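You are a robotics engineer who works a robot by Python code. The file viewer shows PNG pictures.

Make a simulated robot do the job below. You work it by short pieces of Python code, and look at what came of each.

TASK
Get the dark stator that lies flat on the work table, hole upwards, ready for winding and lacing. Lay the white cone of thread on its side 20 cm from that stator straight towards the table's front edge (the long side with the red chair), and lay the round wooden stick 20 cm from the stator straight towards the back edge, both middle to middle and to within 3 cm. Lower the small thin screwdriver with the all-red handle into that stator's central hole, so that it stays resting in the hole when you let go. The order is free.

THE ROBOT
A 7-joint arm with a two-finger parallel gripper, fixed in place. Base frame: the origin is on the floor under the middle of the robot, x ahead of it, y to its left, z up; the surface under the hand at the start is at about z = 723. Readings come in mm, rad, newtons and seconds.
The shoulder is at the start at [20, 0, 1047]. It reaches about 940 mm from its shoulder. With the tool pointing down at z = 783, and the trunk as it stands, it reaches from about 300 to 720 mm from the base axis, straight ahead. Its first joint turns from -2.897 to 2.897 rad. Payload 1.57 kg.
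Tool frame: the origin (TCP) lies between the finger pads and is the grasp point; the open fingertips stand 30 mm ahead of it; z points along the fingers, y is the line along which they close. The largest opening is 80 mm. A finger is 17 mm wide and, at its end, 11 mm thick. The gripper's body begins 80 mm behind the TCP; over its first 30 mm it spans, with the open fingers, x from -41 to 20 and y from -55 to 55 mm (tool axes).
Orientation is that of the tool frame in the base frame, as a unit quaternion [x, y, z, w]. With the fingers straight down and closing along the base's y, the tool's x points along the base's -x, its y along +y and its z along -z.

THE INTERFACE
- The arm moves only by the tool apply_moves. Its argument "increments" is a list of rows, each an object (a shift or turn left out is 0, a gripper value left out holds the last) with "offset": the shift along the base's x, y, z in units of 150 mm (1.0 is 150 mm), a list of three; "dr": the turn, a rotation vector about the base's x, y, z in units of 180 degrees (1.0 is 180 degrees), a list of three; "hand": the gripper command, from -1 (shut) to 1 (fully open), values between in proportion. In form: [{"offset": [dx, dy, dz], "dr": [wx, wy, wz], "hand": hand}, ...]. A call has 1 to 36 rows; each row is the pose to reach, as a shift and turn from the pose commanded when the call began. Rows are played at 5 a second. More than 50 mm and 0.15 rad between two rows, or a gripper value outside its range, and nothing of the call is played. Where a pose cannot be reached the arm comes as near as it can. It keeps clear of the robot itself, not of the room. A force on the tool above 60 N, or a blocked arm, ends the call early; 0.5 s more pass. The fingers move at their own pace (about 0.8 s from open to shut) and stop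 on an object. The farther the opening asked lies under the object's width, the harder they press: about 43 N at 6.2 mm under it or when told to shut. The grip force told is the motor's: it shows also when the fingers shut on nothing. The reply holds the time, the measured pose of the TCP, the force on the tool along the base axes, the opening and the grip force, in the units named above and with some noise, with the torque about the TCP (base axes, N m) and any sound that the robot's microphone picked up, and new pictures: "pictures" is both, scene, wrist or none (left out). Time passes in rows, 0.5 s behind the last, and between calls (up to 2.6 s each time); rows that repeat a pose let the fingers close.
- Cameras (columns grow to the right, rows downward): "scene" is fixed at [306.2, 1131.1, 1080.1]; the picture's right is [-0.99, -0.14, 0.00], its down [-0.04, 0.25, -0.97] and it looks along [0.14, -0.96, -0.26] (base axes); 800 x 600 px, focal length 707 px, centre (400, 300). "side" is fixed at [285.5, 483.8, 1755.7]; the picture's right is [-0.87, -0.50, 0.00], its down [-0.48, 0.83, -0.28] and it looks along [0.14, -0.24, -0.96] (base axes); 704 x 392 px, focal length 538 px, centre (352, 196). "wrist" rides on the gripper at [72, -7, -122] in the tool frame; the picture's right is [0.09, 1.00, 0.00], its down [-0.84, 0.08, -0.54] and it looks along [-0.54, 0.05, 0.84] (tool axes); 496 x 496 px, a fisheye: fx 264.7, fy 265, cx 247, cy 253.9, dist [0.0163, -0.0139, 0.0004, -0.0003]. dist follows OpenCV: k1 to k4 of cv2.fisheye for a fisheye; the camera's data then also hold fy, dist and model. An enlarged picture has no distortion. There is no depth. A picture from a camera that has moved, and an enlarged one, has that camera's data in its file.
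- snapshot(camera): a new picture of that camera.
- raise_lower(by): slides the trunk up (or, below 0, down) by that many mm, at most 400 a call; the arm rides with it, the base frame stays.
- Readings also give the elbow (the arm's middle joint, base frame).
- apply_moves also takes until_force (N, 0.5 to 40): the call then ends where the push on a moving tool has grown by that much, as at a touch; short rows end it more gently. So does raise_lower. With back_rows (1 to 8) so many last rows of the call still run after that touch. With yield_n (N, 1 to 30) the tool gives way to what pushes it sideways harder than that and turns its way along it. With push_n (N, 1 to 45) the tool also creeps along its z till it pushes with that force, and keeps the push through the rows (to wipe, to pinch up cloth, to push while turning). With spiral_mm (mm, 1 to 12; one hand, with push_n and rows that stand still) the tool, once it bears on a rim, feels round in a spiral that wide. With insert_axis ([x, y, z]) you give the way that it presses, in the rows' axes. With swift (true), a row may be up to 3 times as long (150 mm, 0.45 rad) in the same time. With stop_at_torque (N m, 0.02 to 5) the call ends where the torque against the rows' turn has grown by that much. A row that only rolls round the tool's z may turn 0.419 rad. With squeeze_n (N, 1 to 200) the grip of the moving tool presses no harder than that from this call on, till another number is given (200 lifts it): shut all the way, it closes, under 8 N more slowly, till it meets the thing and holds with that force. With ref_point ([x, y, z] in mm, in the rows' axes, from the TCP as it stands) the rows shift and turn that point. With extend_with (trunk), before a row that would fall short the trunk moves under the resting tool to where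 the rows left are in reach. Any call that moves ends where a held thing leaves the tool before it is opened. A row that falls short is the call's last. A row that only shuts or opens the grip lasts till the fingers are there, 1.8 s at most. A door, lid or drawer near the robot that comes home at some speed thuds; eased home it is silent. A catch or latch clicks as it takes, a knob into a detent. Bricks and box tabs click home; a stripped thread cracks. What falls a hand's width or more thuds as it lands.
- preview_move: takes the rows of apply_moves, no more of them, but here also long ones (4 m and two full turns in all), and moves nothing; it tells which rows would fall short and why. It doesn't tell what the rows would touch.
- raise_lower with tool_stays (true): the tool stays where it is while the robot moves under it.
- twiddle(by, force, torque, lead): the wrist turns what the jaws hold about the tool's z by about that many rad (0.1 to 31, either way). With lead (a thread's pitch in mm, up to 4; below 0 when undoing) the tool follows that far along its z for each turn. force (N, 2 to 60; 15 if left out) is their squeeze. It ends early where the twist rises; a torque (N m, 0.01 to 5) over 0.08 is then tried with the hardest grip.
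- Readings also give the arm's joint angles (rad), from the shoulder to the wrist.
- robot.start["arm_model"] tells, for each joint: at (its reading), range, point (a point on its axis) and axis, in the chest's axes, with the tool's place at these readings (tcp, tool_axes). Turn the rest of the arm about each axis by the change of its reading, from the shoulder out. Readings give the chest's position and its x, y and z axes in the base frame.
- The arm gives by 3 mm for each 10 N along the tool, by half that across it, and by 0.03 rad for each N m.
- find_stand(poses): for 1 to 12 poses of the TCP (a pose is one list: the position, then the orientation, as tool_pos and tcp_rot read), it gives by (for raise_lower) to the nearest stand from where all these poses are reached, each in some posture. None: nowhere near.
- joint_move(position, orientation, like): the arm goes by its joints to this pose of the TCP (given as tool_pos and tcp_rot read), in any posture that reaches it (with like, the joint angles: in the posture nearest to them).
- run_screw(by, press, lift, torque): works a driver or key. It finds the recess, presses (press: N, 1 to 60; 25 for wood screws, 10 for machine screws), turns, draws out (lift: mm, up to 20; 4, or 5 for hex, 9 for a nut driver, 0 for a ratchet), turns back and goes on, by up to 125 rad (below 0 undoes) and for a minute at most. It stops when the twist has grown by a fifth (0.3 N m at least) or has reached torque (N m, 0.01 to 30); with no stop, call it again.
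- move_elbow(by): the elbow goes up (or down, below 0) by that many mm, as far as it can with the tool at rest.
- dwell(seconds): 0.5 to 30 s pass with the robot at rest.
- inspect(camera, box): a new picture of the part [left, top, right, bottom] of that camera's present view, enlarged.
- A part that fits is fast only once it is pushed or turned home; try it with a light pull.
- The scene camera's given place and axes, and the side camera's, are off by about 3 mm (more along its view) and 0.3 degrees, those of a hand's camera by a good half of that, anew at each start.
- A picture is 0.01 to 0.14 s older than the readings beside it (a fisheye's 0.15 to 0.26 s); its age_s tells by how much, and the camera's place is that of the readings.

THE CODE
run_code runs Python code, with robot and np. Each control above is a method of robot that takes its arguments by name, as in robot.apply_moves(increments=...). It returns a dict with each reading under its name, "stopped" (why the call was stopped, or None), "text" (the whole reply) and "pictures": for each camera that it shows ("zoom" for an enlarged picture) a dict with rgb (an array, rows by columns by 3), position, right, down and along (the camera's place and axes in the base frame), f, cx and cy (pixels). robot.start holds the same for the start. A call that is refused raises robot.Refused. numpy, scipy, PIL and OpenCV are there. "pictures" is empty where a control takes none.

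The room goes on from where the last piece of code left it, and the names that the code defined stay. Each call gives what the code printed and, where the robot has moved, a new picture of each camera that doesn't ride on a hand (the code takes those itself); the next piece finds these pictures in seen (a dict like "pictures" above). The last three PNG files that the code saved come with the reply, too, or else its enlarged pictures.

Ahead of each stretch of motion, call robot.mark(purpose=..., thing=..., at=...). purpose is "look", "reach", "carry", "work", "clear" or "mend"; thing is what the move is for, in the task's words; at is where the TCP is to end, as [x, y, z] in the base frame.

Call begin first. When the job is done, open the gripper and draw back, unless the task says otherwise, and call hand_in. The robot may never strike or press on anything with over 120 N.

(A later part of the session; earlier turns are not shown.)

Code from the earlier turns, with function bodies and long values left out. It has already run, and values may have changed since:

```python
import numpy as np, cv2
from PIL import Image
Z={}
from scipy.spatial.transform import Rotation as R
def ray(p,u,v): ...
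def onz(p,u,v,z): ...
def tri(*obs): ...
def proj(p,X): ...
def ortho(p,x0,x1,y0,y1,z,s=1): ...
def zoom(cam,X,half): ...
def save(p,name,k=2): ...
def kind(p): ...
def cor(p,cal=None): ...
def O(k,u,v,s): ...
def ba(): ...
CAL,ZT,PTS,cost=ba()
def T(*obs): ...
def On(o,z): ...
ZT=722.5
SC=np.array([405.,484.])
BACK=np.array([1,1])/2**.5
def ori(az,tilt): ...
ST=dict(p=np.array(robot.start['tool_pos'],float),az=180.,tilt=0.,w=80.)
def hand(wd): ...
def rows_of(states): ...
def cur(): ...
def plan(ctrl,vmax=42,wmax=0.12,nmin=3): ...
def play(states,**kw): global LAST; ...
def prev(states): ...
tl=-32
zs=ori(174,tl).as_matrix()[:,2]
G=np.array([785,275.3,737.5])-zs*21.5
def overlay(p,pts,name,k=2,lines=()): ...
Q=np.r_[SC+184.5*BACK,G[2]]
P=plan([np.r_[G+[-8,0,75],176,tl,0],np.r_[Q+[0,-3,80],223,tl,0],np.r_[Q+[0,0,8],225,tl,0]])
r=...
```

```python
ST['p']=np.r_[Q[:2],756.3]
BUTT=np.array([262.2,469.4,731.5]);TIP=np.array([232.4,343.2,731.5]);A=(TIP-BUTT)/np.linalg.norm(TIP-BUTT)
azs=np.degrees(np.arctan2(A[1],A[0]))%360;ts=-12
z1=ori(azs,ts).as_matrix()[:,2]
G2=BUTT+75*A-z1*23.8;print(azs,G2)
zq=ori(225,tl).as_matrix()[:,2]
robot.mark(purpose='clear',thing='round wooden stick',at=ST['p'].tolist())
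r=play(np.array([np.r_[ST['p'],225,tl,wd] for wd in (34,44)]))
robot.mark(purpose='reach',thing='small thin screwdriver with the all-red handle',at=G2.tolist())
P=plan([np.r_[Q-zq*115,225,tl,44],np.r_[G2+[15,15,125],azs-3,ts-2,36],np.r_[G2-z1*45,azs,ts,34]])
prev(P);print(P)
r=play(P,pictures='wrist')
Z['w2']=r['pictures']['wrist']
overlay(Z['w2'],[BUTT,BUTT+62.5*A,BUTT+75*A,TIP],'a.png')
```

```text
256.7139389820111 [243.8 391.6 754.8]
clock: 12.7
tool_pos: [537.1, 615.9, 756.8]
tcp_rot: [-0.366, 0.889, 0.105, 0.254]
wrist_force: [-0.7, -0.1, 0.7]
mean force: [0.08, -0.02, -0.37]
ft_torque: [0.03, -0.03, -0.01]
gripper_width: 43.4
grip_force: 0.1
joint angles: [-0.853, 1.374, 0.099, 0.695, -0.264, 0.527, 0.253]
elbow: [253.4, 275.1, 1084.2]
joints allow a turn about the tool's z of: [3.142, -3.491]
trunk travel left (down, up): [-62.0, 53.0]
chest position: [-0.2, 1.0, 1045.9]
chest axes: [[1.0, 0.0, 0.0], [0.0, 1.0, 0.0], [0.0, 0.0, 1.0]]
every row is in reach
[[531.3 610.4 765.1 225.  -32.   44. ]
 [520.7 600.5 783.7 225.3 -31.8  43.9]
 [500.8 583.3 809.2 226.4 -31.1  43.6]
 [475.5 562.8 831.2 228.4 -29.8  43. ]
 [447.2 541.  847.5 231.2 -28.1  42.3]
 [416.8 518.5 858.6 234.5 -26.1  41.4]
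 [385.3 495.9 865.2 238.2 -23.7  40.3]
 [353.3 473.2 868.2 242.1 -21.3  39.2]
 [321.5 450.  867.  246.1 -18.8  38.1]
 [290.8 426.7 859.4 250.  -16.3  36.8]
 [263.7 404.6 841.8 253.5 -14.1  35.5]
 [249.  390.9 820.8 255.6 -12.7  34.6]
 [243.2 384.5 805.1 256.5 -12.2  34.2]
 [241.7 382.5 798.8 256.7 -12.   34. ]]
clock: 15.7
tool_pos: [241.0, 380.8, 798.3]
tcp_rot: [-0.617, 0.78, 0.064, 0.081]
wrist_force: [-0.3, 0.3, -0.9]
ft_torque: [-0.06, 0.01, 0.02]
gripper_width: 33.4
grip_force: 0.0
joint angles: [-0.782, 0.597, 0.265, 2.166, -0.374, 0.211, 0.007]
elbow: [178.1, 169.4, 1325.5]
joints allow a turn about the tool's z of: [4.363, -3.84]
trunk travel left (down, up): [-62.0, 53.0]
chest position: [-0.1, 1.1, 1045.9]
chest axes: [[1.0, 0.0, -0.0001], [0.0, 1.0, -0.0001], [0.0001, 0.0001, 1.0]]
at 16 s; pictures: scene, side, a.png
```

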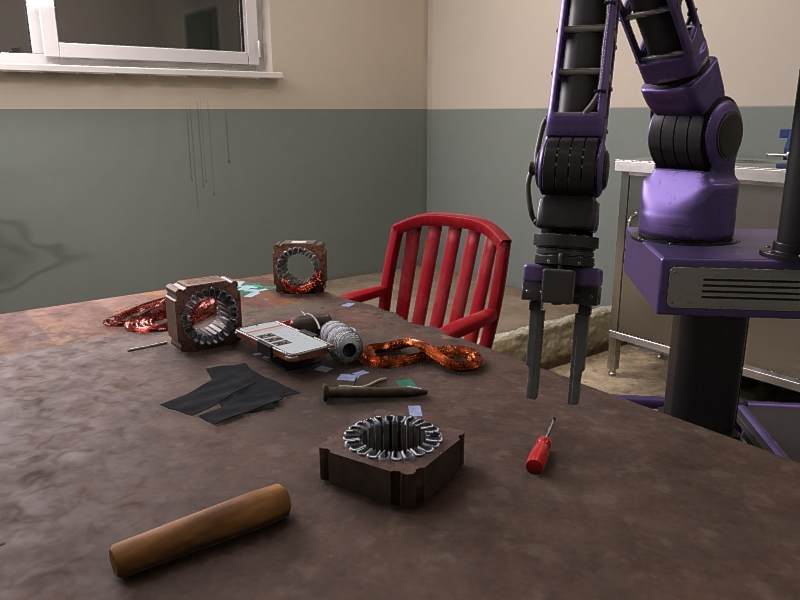

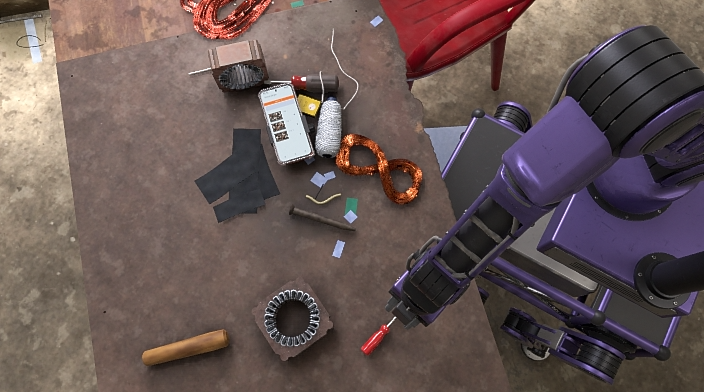

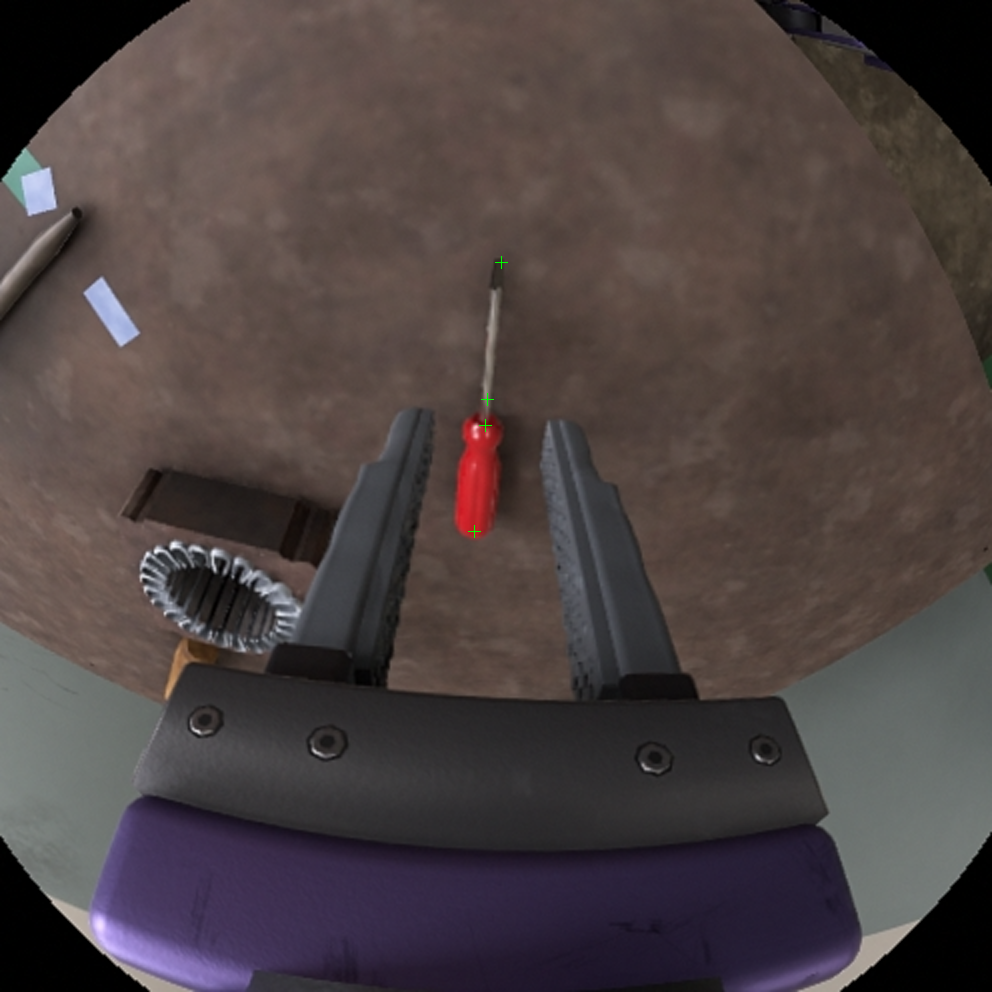

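```python
e1=T((seen['side'],142.5,358),(seen['scene'],116,561));e2=T((seen['side'],228,337.5),(seen['scene'],282,499))
m=(e1[0]+e2[0])/2;print(e1,e2,m,m[:2]-(SC+200*BACK))
Z['w2z']=zoom('wrist',BUTT+70*A,85)
overlay(Z['w2z'],[BUTT,BUTT+62.5*A,BUTT+75*A,TIP],'a.png')
Z['c2z']=zoom('scene',[243,390,750],70)
Rm=R.from_quat(r['tcp_rot']);tp=np.array(r['tool_pos'])
overlay(Z['c2z'],[tp+Rm.apply([x,y,30]) for x in(-8.5,8.5) for y in (-16.7,16.7)]+[TIP,BUTT],'b.png',1.5)
th=55
for az in (290,305,320):
    hdir=np.array([np.cos(np.radians(az)),np.sin(np.radians(az)),0])
    B2=np.r_[SC,ZT+9*np.cos(np.radians(th))]-5*hdir
    Rg=ori(azs,ts);Rp=ori(az,ts+th)
    H=B2-(Rp*Rg.inv()).apply(BUTT-G2);print(az,H)
    prev([np.r_[G2,azs,ts,30],np.r_[G2+[0,0,80],azs,ts,30],np.r_[H+[0,0,65],az,ts+th,30],np.r_[H,az,ts+th,30]])
```

```text
(array([601.8, 678.2, 736.1]), [3.4, 3.4]) (array([492.9, 572.5, 736.9]), [1.7, 1.7]) [547.4 625.3 736.5] [ 0.9 -0.1]
290 [412.5 463.5 806.5]
every row is in reach
305 [417.5 466.2 806.5]
every row is in reach
320 [421.7 470.  806.5]
every row is in reach
at 16 s; pictures: scene, side, a.png, b.png
```

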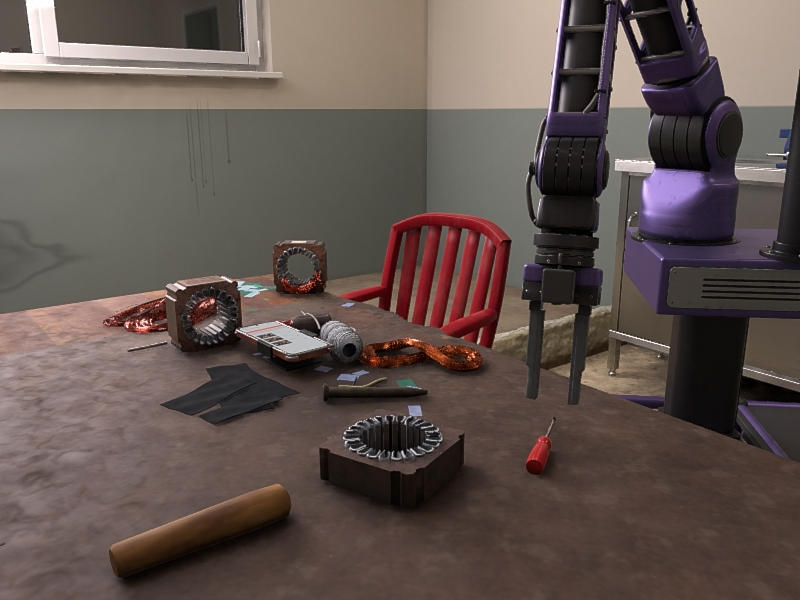

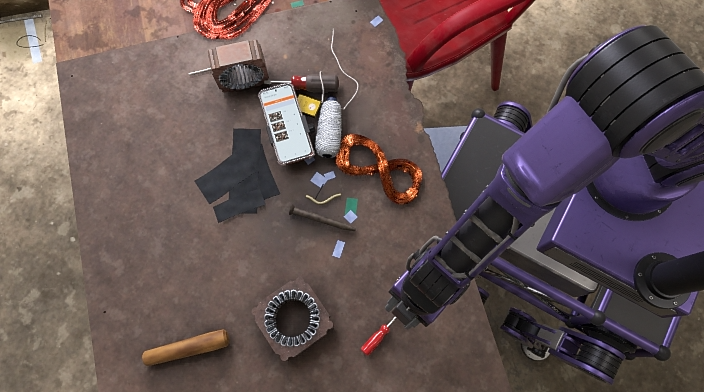

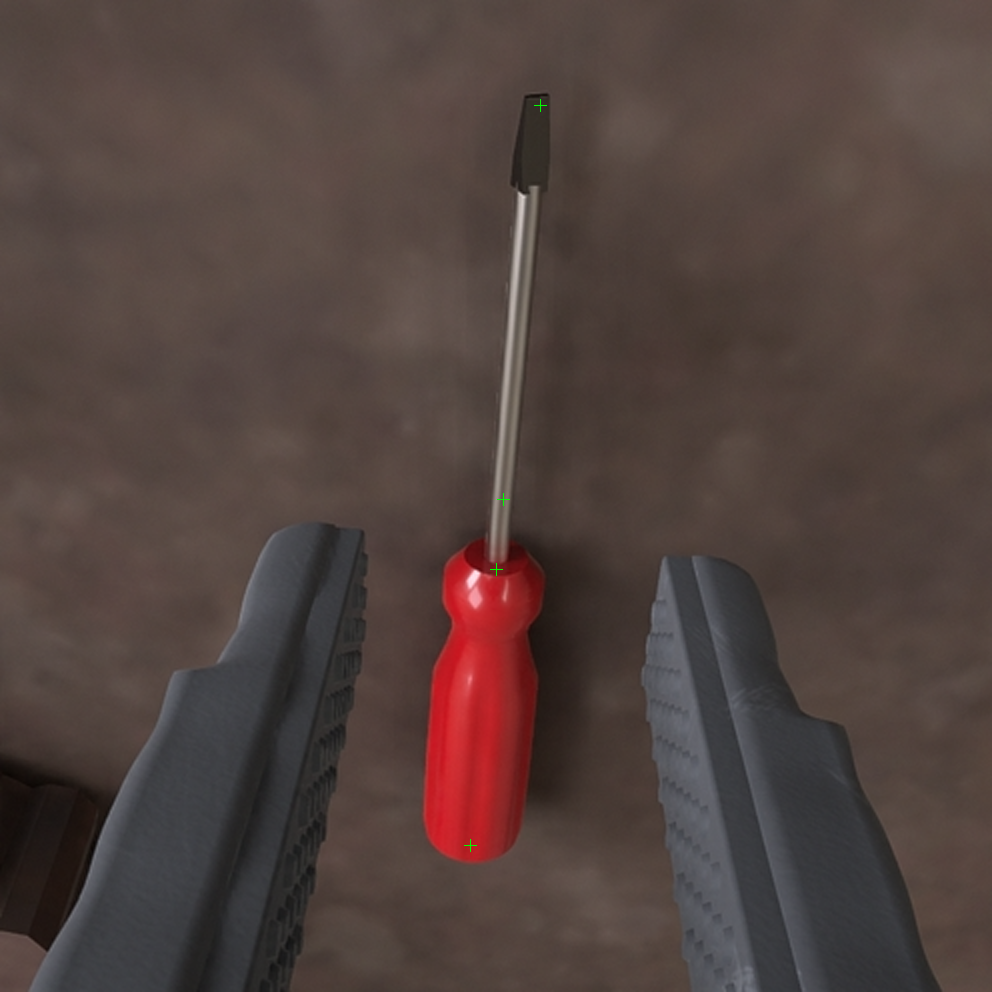

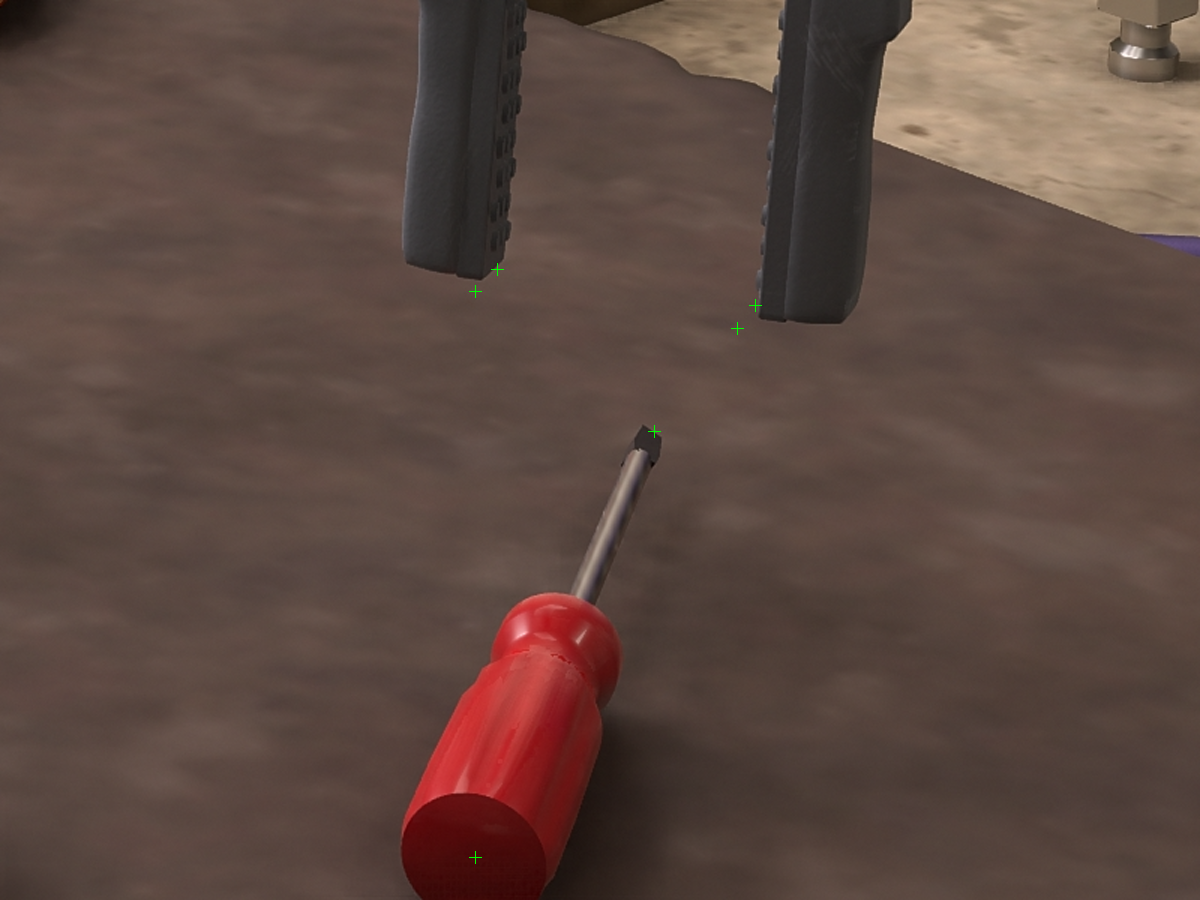

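```python
G2c=G2+A*0.7+[0,0,-0.3]
P=plan([np.r_[G2c,azs,ts,24]],vmax=20)
P=np.vstack([P,P[-1],np.r_[G2c,azs,ts,0],np.r_[G2c,azs,ts,0]])
r=play(P,squeeze_n=200)
GR=(np.array(r['tool_pos']),R.from_quat(r['tcp_rot']))
Z['w3z']=zoom('wrist',BUTT+70*A,95)
overlay(Z['w3z'],[BUTT,BUTT+62.5*A,TIP],'a.png',1.5)
Z['c3z']=zoom('scene',[247,400,740],70)
overlay(Z['c3z'],[TIP,BUTT],'b.png',1)
```

```text
clock: 18.0
tool_pos: [243.9, 390.7, 755.5]
tcp_rot: [-0.617, 0.78, 0.064, 0.081]
wrist_force: [0.1, 0.0, 0.2]
mean force: [-0.22, -0.1, 0.02]
ft_torque: [0.0, -0.03, 0.0]
gripper_width: 0.0
grip_force: 29.1
joint angles: [-0.855, 0.721, 0.185, 2.114, -0.394, 0.131, 0.031]
elbow: [189.4, 201.3, 1293.1]
joints allow a turn about the tool's z of: [4.538, -3.84]
trunk travel left (down, up): [-62.0, 53.0]
chest position: [-0.2, 1.0, 1045.9]
chest axes: [[1.0, 0.0, 0.0], [0.0, 1.0, 0.0], [0.0, 0.0, 1.0]]
at 18 s; pictures: scene, side, a.png, b.png
```

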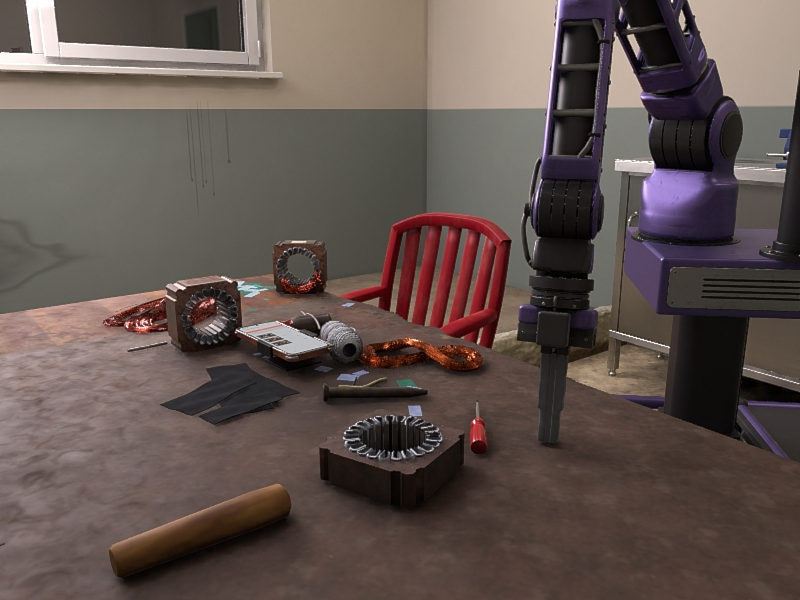

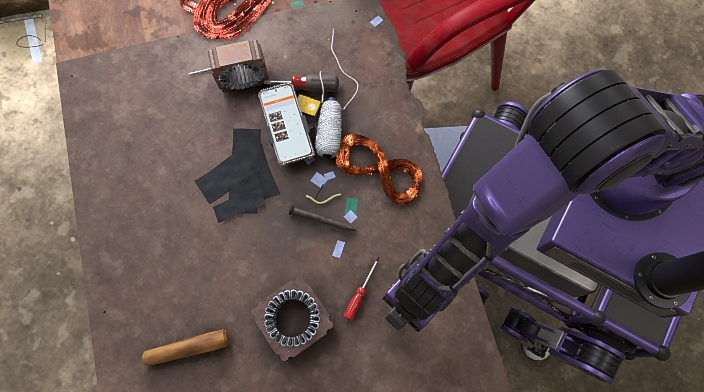

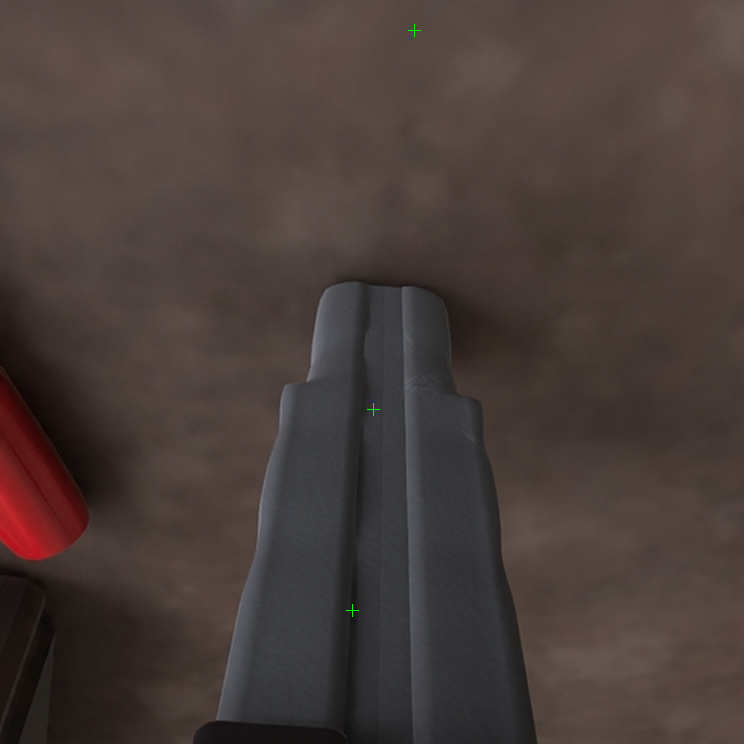

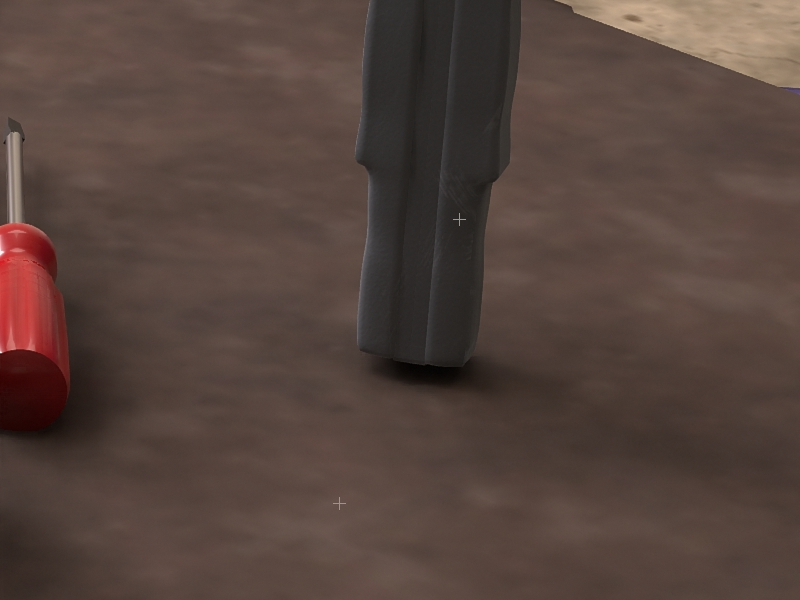

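```python
b0=T((seen['side'],347,318),(seen['scene'],479,447));t0=T((seen['side'],378,257),(seen['scene'],477,401));print(b0,t0)
mid=(b0[0]+t0[0])/2
Z['s4']=zoom('side',mid+[25,20,0],95);save(Z['s4'],'a.png',2)
Z['c4']=zoom('scene',mid,67);save(Z['c4'],'b.png',1.5)
Z['w4']=robot.snapshot(camera='wrist')['pictures']['wrist'];overlay(Z['w4'],[b0[0],t0[0]],'c.png')
```

```text
(array([319.9, 432.8, 731.8]), [0.8, 0.8]) (array([326.1, 304.1, 730.4]), [0.6, 0.6])
at 18 s; pictures: a.png, b.png, c.png
```

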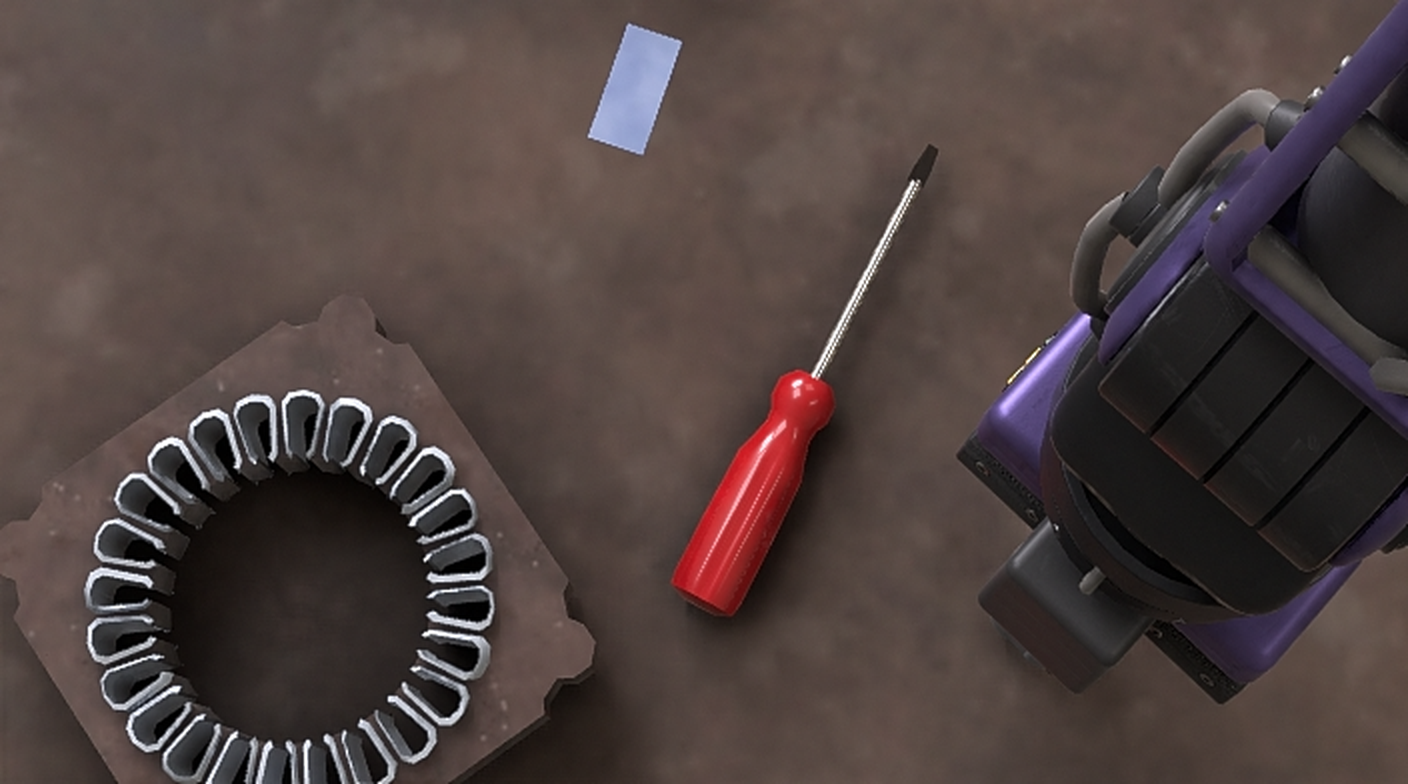

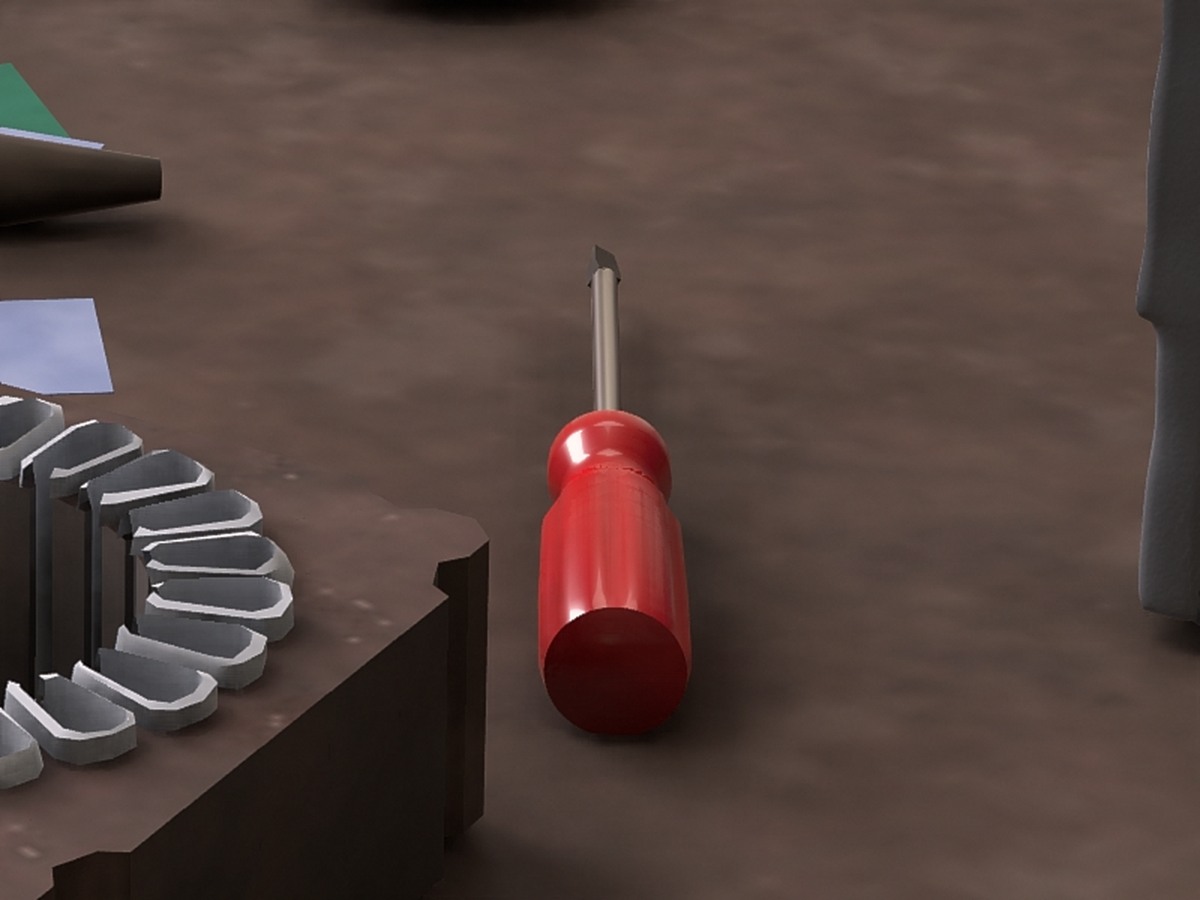

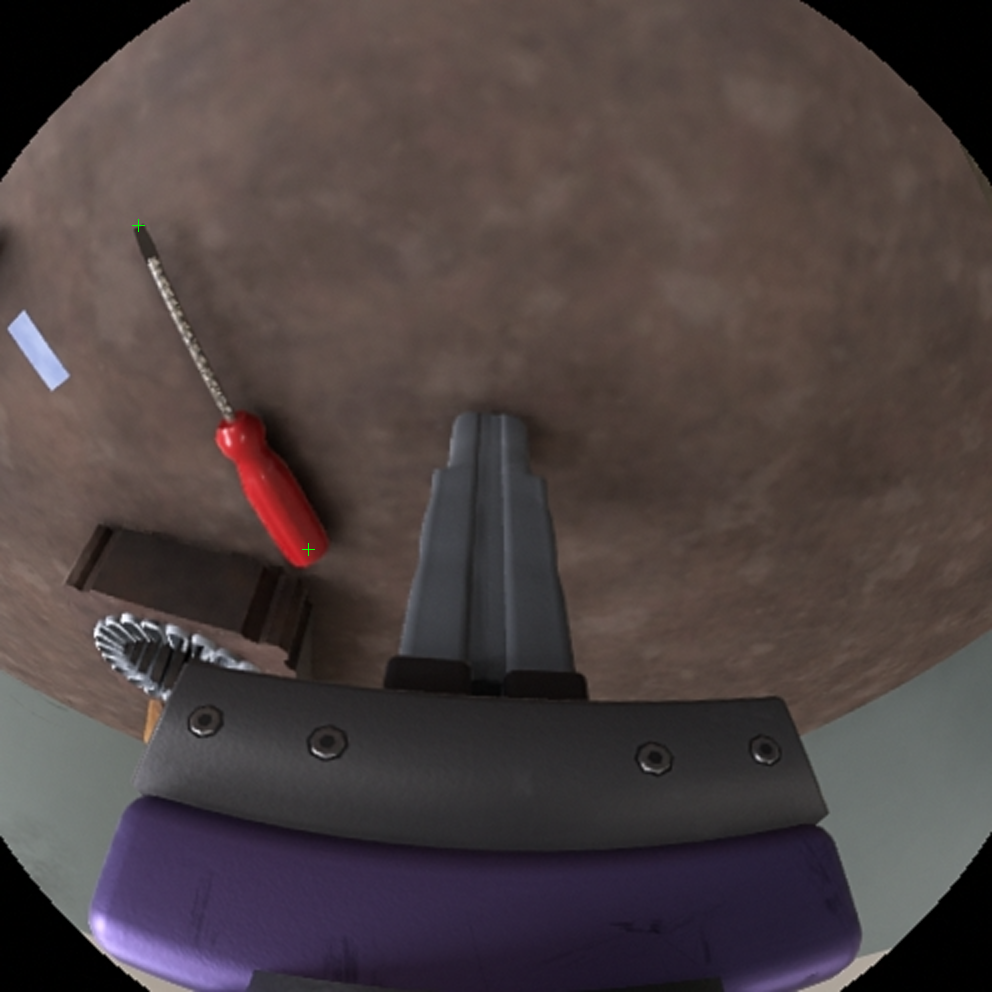

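```python
b=T(O('s4',702,602,2),O('c4',615,671,1.5));t=T(O('s4',934,147,2),O('c4',605,251,1.5));print(b,t)
print('stator corner',T(O('s4',544,715,2),O('c4',447,595,1.5)),PTS['st1'])
BUTT=np.r_[b[0][:2],731.5];TIP=np.r_[t[0][:2],731.5];A=(TIP-BUTT)/np.linalg.norm(TIP-BUTT)
azs2=np.degrees(np.arctan2(A[1],A[0]))%360;print(azs2)
def fingers(wd):
    pts=[]
    for zz in np.arange(-60,30.1,1):
        thk=11.5 if zz>0 else 15
        for x in (-9,0,9):
            for s in(-1,1):
                for y in (wd/2,wd/2+thk): pts.append([x,s*y,zz])
    return np.array(pts)
def clear(P):
    rr=np.linalg.norm(P[:,:2]-SC,axis=1);dr=33-rr;dz=P[:,2]-764.5
    d=np.where((dr>0)&(dz>0),np.hypot(dr,dz),np.maximum(dr,dz));return d.min()
n1=np.cross(A,[0,0,1])
HP=np.array([BUTT+s*A+rad*(np.cos(a)*n1+np.sin(a)*np.array([0,0,1])) for s,rad in [(s,9.2) for s in range(0,39,2)]+[(s,8.3) for s in range(40,60,2)] for a in np.arange(0,6.28,.4)])
for sc in (38,42):
  for tt in (-15,-22,-30):
    for th in (58,64,70):
        Rg=ori(azs2,tt);zz=Rg.as_matrix()[:,2]
        h=ZT+1.5+30*np.cos(np.radians(tt))+8.75*abs(np.sin(np.radians(tt)))-731.5
        g=BUTT+sc*A-zz*h/np.cos(np.radians(tt))
        az=300;hd=np.array([np.cos(np.radians(az)),np.sin(np.radians(az)),0]);Rp=ori(az,tt+th);best=None
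        for off in np.arange(-24,5,1.):
            B2=np.r_[SC,ZT+8.7*np.cos(np.radians(th))]+off*hd;D=Rp*Rg.inv();H=B2-D.apply(BUTT-g)
            c=(clear(H+Rp.apply(fingers(24))),clear(H+D.apply(HP-g)))
            if best is None or min(c)>min(best[1]): best=(off,c)
        print(sc,tt,th,best[0],np.round(best[1],1))
```

```text
(array([319.3, 432.7, 731.3]), [0.2, 0.2]) (array([324.9, 302.9, 731.1]), [0.1, 0.1])
stator corner (array([337.8, 476.4, 761.2]), [0.0, 0.0]) [337.7 476.6 761.1]
272.4783163739544
38 -15 58 -16.0 [5.4 9.2]
38 -15 64 -12.0 [ 4.9 12.7]
38 -15 70 -5.0 [ 3.5 14.1]
38 -22 58 -17.0 [6.1 8.2]
38 -22 64 -13.0 [ 6.  11.7]
38 -22 70 -8.0 [ 5.4 16.4]
38 -30 58 -18.0 [6.7 7.2]
38 -30 64 -14.0 [ 6.6 10.7]
38 -30 70 -10.0 [ 6.3 14.4]
42 -15 58 -19.0 [5.9 6.2]
42 -15 64 -15.0 [6.3 9.7]
42 -15 70 -8.0 [ 6.6 16.4]
42 -22 58 -19.0 [6.  6.2]
42 -22 64 -16.0 [6.9 8.7]
42 -22 70 -10.0 [ 7.1 14.4]
42 -30 58 -19.0 [6.2 6.2]
42 -30 64 -17.0 [7.3 7.7]
42 -30 70 -12.0 [ 7.4 12.4]
at 18 s; pictures: none, as the robot has not moved
```

```python
ts=-22;azs=azs2
z1=ori(azs,ts).as_matrix()[:,2]
h=ZT+1.2+30*np.cos(np.radians(ts))+8.75*abs(np.sin(np.radians(ts)))-731.5
G2=BUTT+39*A-z1*h/np.cos(np.radians(ts));print(G2)
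robot.mark(purpose='mend',thing='small thin screwdriver with the all-red handle',at=G2.tolist())
P=plan([np.r_[ST['p']+[5,-8,48],260,-14,30],np.r_[G2-z1*52,azs,ts,40],np.r_[G2-z1*14,azs,ts,40],np.r_[G2,azs,ts,40]],vmax=22)
print(P);prev(P)
r=play(P)
Z['w5']=zoom('wrist',BUTT+55*A,110)
overlay(Z['w5'],[BUTT,BUTT+62.5*A,TIP],'a.png',1.5)
Z['c5']=zoom('scene',BUTT+39*A+[0,0,10],67)
overlay(Z['c5'],[TIP,BUTT],'b.png',1)
```

```text
[321.4 384.3 754.8]
[[244.4 390.  760.  257.1 -12.2   3.5]
 [247.1 387.6 772.2 258.2 -12.9  11.3]
 [255.6 383.1 789.4 260.5 -14.4  22.9]
 [272.2 377.4 800.8 263.9 -16.5  32.1]
 [292.6 372.2 802.6 267.5 -18.8  36. ]
 [313.  368.9 798.5 270.9 -21.   38.8]
 [321.9 373.4 781.8 272.5 -22.   40. ]
 [321.6 379.3 767.2 272.5 -22.   40. ]
 [321.5 383.  758.2 272.5 -22.   40. ]
 [321.4 384.3 754.8 272.5 -22.   40. ]]
every row is in reach
clock: 20.5
tool_pos: [321.3, 384.4, 753.1]
tcp_rot: [0.709, -0.679, -0.138, -0.132]
wrist_force: [-0.7, 0.2, -0.3]
ft_torque: [-0.02, -0.03, -0.02]
gripper_width: 39.0
grip_force: 0.0
joint angles: [-0.346, 0.852, 0.51, 2.028, -0.56, 0.119, -0.412]
elbow: [286.9, 116.0, 1261.4]
joints allow a turn about the tool's z of: [5.061, -3.316]
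trunk travel left (down, up): [-62.0, 53.0]
chest position: [-0.2, 1.0, 1045.9]
chest axes: [[1.0, 0.0, 0.0], [0.0, 1.0, 0.0], [0.0, 0.0, 1.0]]
at 20 s; pictures: scene, side, a.png, b.png
```

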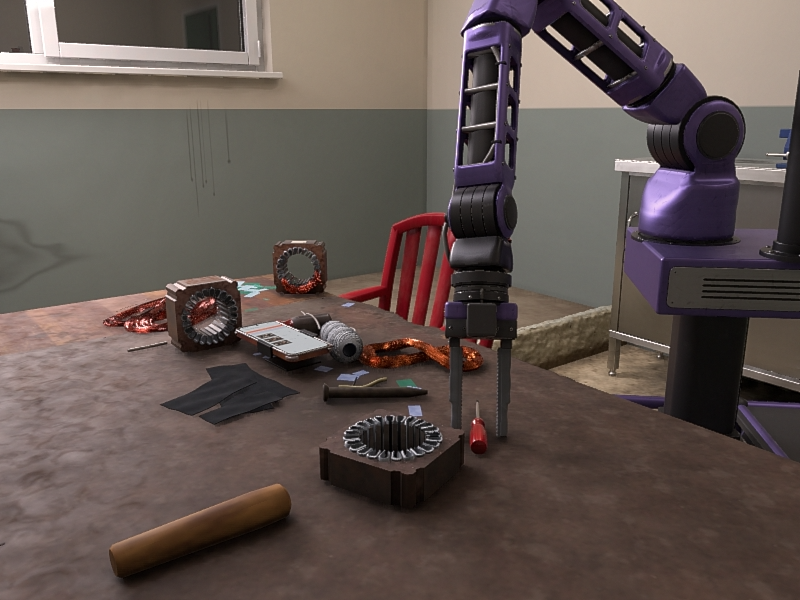

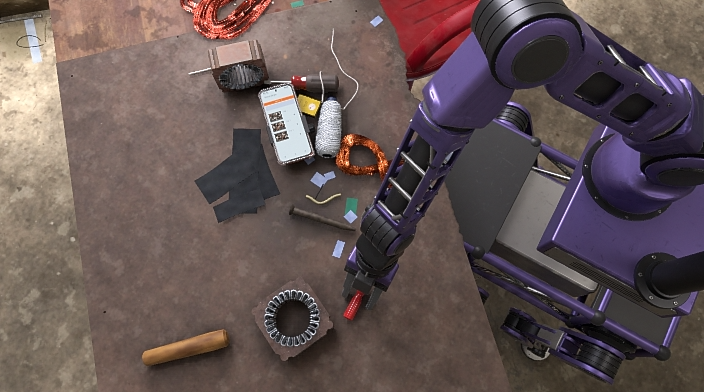

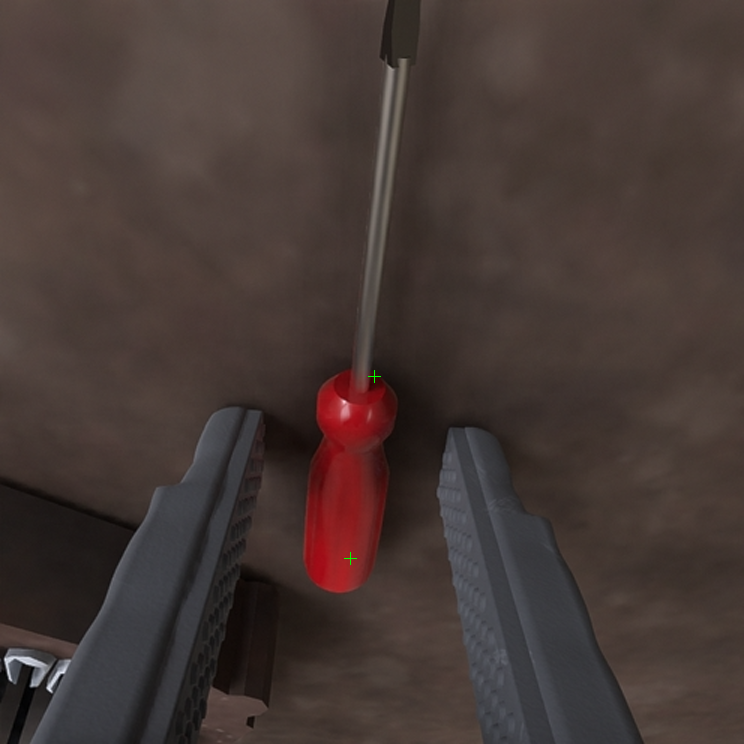

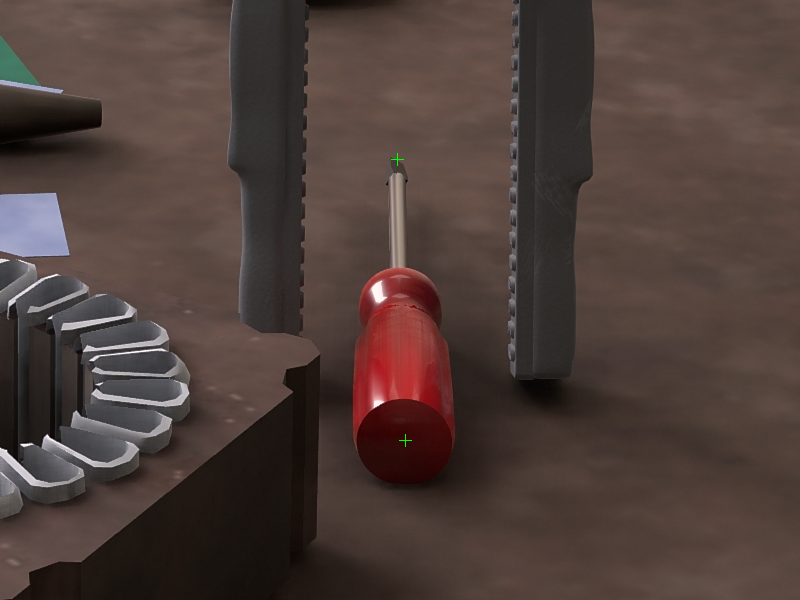

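```python
r=play(np.array([np.r_[G2,azs,ts,0]]),squeeze_n=18)
GR=(np.array(r['tool_pos']),R.from_quat(r['tcp_rot']))
Z['w6']=zoom('wrist',BUTT+70*A,125)
overlay(Z['w6'],[BUTT,BUTT+62.5*A,TIP],'a.png',1.5)
Z['c6']=zoom('scene',BUTT+39*A+[0,0,10],67)
overlay(Z['c6'],[TIP,BUTT],'b.png',1)
```

```text
clock: 21.8
tool_pos: [321.4, 384.5, 753.0]
tcp_rot: [0.709, -0.679, -0.138, -0.132]
wrist_force: [-0.4, -0.1, 0.6]
mean force: [0.03, 0.0, 0.2]
ft_torque: [-0.01, -0.02, 0.0]
gripper_width: 17.6
grip_force: 11.8
joint angles: [-0.346, 0.852, 0.51, 2.028, -0.56, 0.119, -0.412]
elbow: [286.9, 116.0, 1261.4]
joints allow a turn about the tool's z of: [5.061, -3.316]
trunk travel left (down, up): [-62.0, 53.0]
chest position: [-0.2, 1.0, 1045.9]
chest axes: [[1.0, 0.0, 0.0], [0.0, 1.0, 0.0], [0.0, 0.0, 1.0]]
at 22 s; pictures: scene, side, a.png, b.png
```

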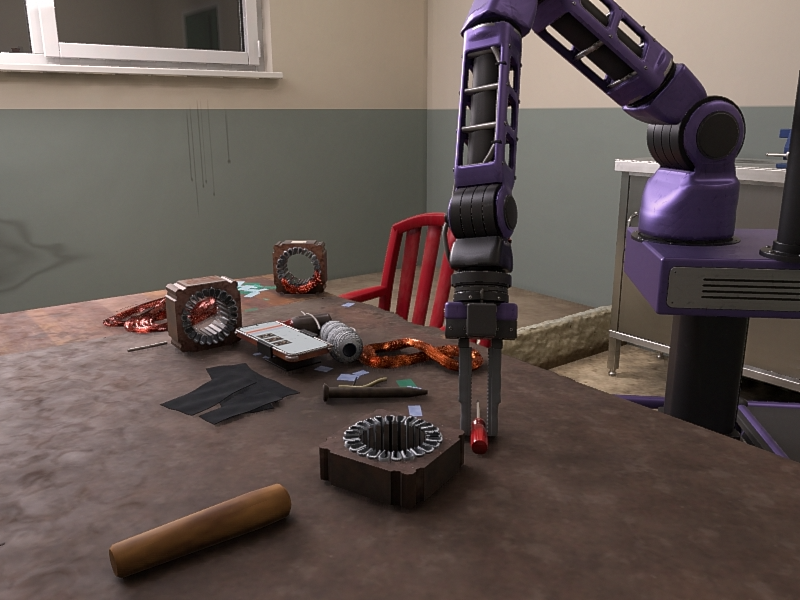

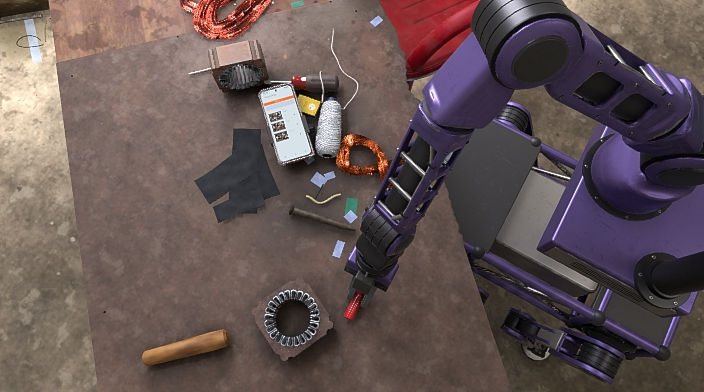

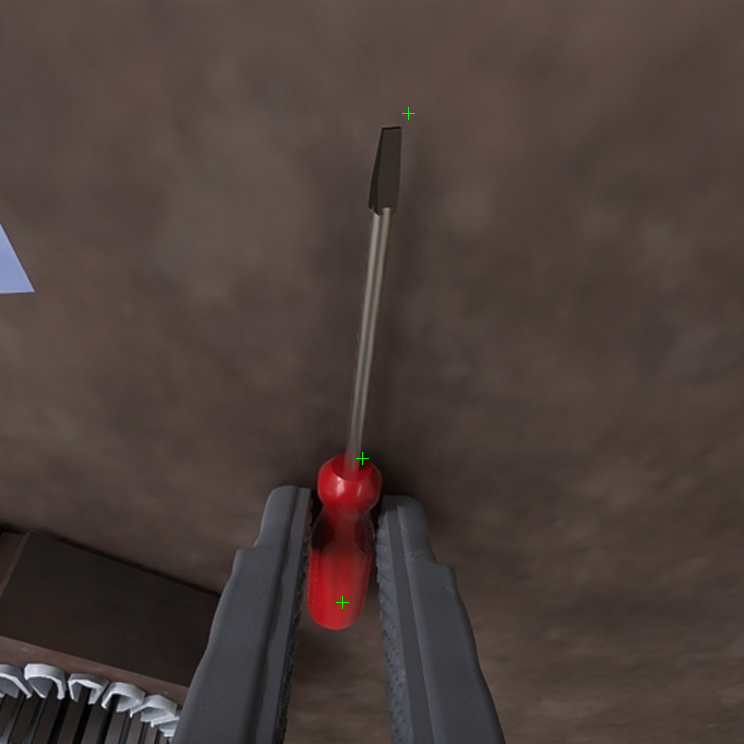

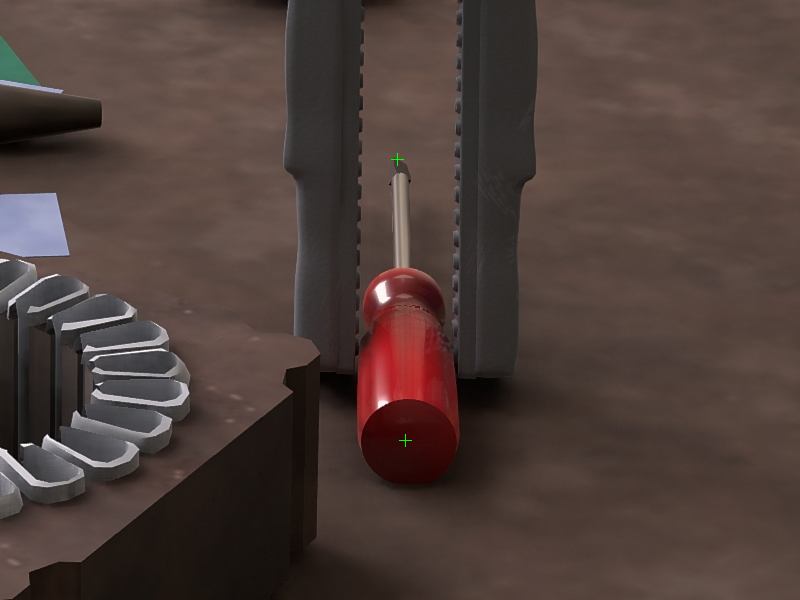

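```python
bt=GR[1].inv().apply(BUTT-(GR[0]+[0,0,0.8]));bt[1]=0
at=GR[1].inv().apply(A);print(bt,at)
th=64;azp=305;tp_=ts+th
hd=np.array([np.cos(np.radians(azp)),np.sin(np.radians(azp)),0]);Rp=ori(azp,tp_)
B2=np.r_[SC,ZT+8.7*np.cos(np.radians(th))]-13.5*hd
H=B2-Rp.apply(bt);print(H)
Hup=H+[0,0,54]+6*hd
robot.mark(purpose='carry',thing='small thin screwdriver with the all-red handle',at=H.tolist())
P=plan([np.r_[G2+[0,0,85],azs+3,ts+8,0],np.r_[Hup+[-5,-8,28],azp-3,tp_-6,0],np.r_[Hup,azp,tp_,0]],vmax=30,wmax=0.115)
for s in P:
    bb=s[:3]+ori(s[3],s[4]).apply(bt);print(s,bb,round(np.linalg.norm(bb[:2]-SC)))
    assert bb[2]>778 or np.linalg.norm(bb[:2]-SC)>84
prev(P)
r=play(P)
def held():
    Rm=R.from_quat(LAST['tcp_rot']);tp=np.array(LAST['tool_pos']);return [tp+Rm.apply(bt+s*at) for s in (0,62.5,130)]
circ=[np.r_[SC+33*np.array([np.cos(a),np.sin(a)]),764] for a in np.linspace(0,2*np.pi,40)]
Z['w7']=robot.snapshot(camera='wrist')['pictures']['wrist'];overlay(Z['w7'],held(),'a.png',2,[circ])
Z['c7']=zoom('scene',np.r_[SC,810],130);overlay(Z['c7'],held(),'b.png',1.5,[circ])
```

```text
[-36.4   0.   38.8] [ 0.9  0.  -0.4]
[397.9 494.2 779.4]
[321.5 384.4 762.2 272.8 -21.3   0. ] [319.2 432.3 739.3] 100
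[322.3 385.4 779.  273.6 -19.2   0. ] [319.3 432.4 754.3] 100
[325.8 390.  804.1 275.7 -14.6   0. ] [321.3 434.7 775.8] 97
[331.6 397.5 823.2 278.4  -9.    0. ] [325.4 439.  790.7] 91
[338.3 406.2 835.6 281.2  -3.6   0. ] [330.9 444.2 799.1] 84
[345.7 415.7 843.6 284.    1.9   0. ] [337.2 449.8 803.6] 76
[353.5 425.8 848.6 286.8   7.3   0. ] [344.5 455.6 805.5] 67
[361.5 436.2 851.3 289.7  12.8   0. ] [352.5 461.5 805.5] 57
[369.6 446.7 853.  292.6  18.2   0. ] [361.  467.4 804.8] 47
[377.5 457.  853.6 295.4  23.6   0. ] [369.8 473.  803.6] 37
[385.2 467.1 852.7 298.3  29.1   0. ] [379.1 478.5 801.2] 27
[392.6 477.  849.3 301.1  34.5   0. ] [388.5 483.9 796.8] 17
[397.7 484.  843.6 303.2  38.6   0. ] [395.4 487.5 790.7] 10
[400.5 487.9 837.2 304.5  41.1   0. ] [399.3 489.5 784.1] 8
[401.3 489.3 833.4 305.   42.    0. ] [400.7 490.1 780.3] 8
every row is in reach
clock: 25.3
tool_pos: [401.6, 487.4, 833.5]
tcp_rot: [0.829, -0.431, 0.318, 0.163]
wrist_force: [-0.1, 0.2, -0.6]
ft_torque: [0.03, 0.02, 0.0]
gripper_width: 17.6
grip_force: 15.9
joint angles: [-0.997, 1.253, 0.321, 0.82, -0.906, 1.595, -0.796]
elbow: [203.1, 302.4, 1126.7]
joints allow a turn about the tool's z of: [4.014, -2.269]
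trunk travel left (down, up): [-62.0, 53.0]
chest position: [-0.2, 1.0, 1045.9]
chest axes: [[1.0, 0.0, 0.0], [0.0, 1.0, 0.0], [0.0, 0.0, 1.0]]
at 25 s; pictures: scene, side, a.png, b.png
```

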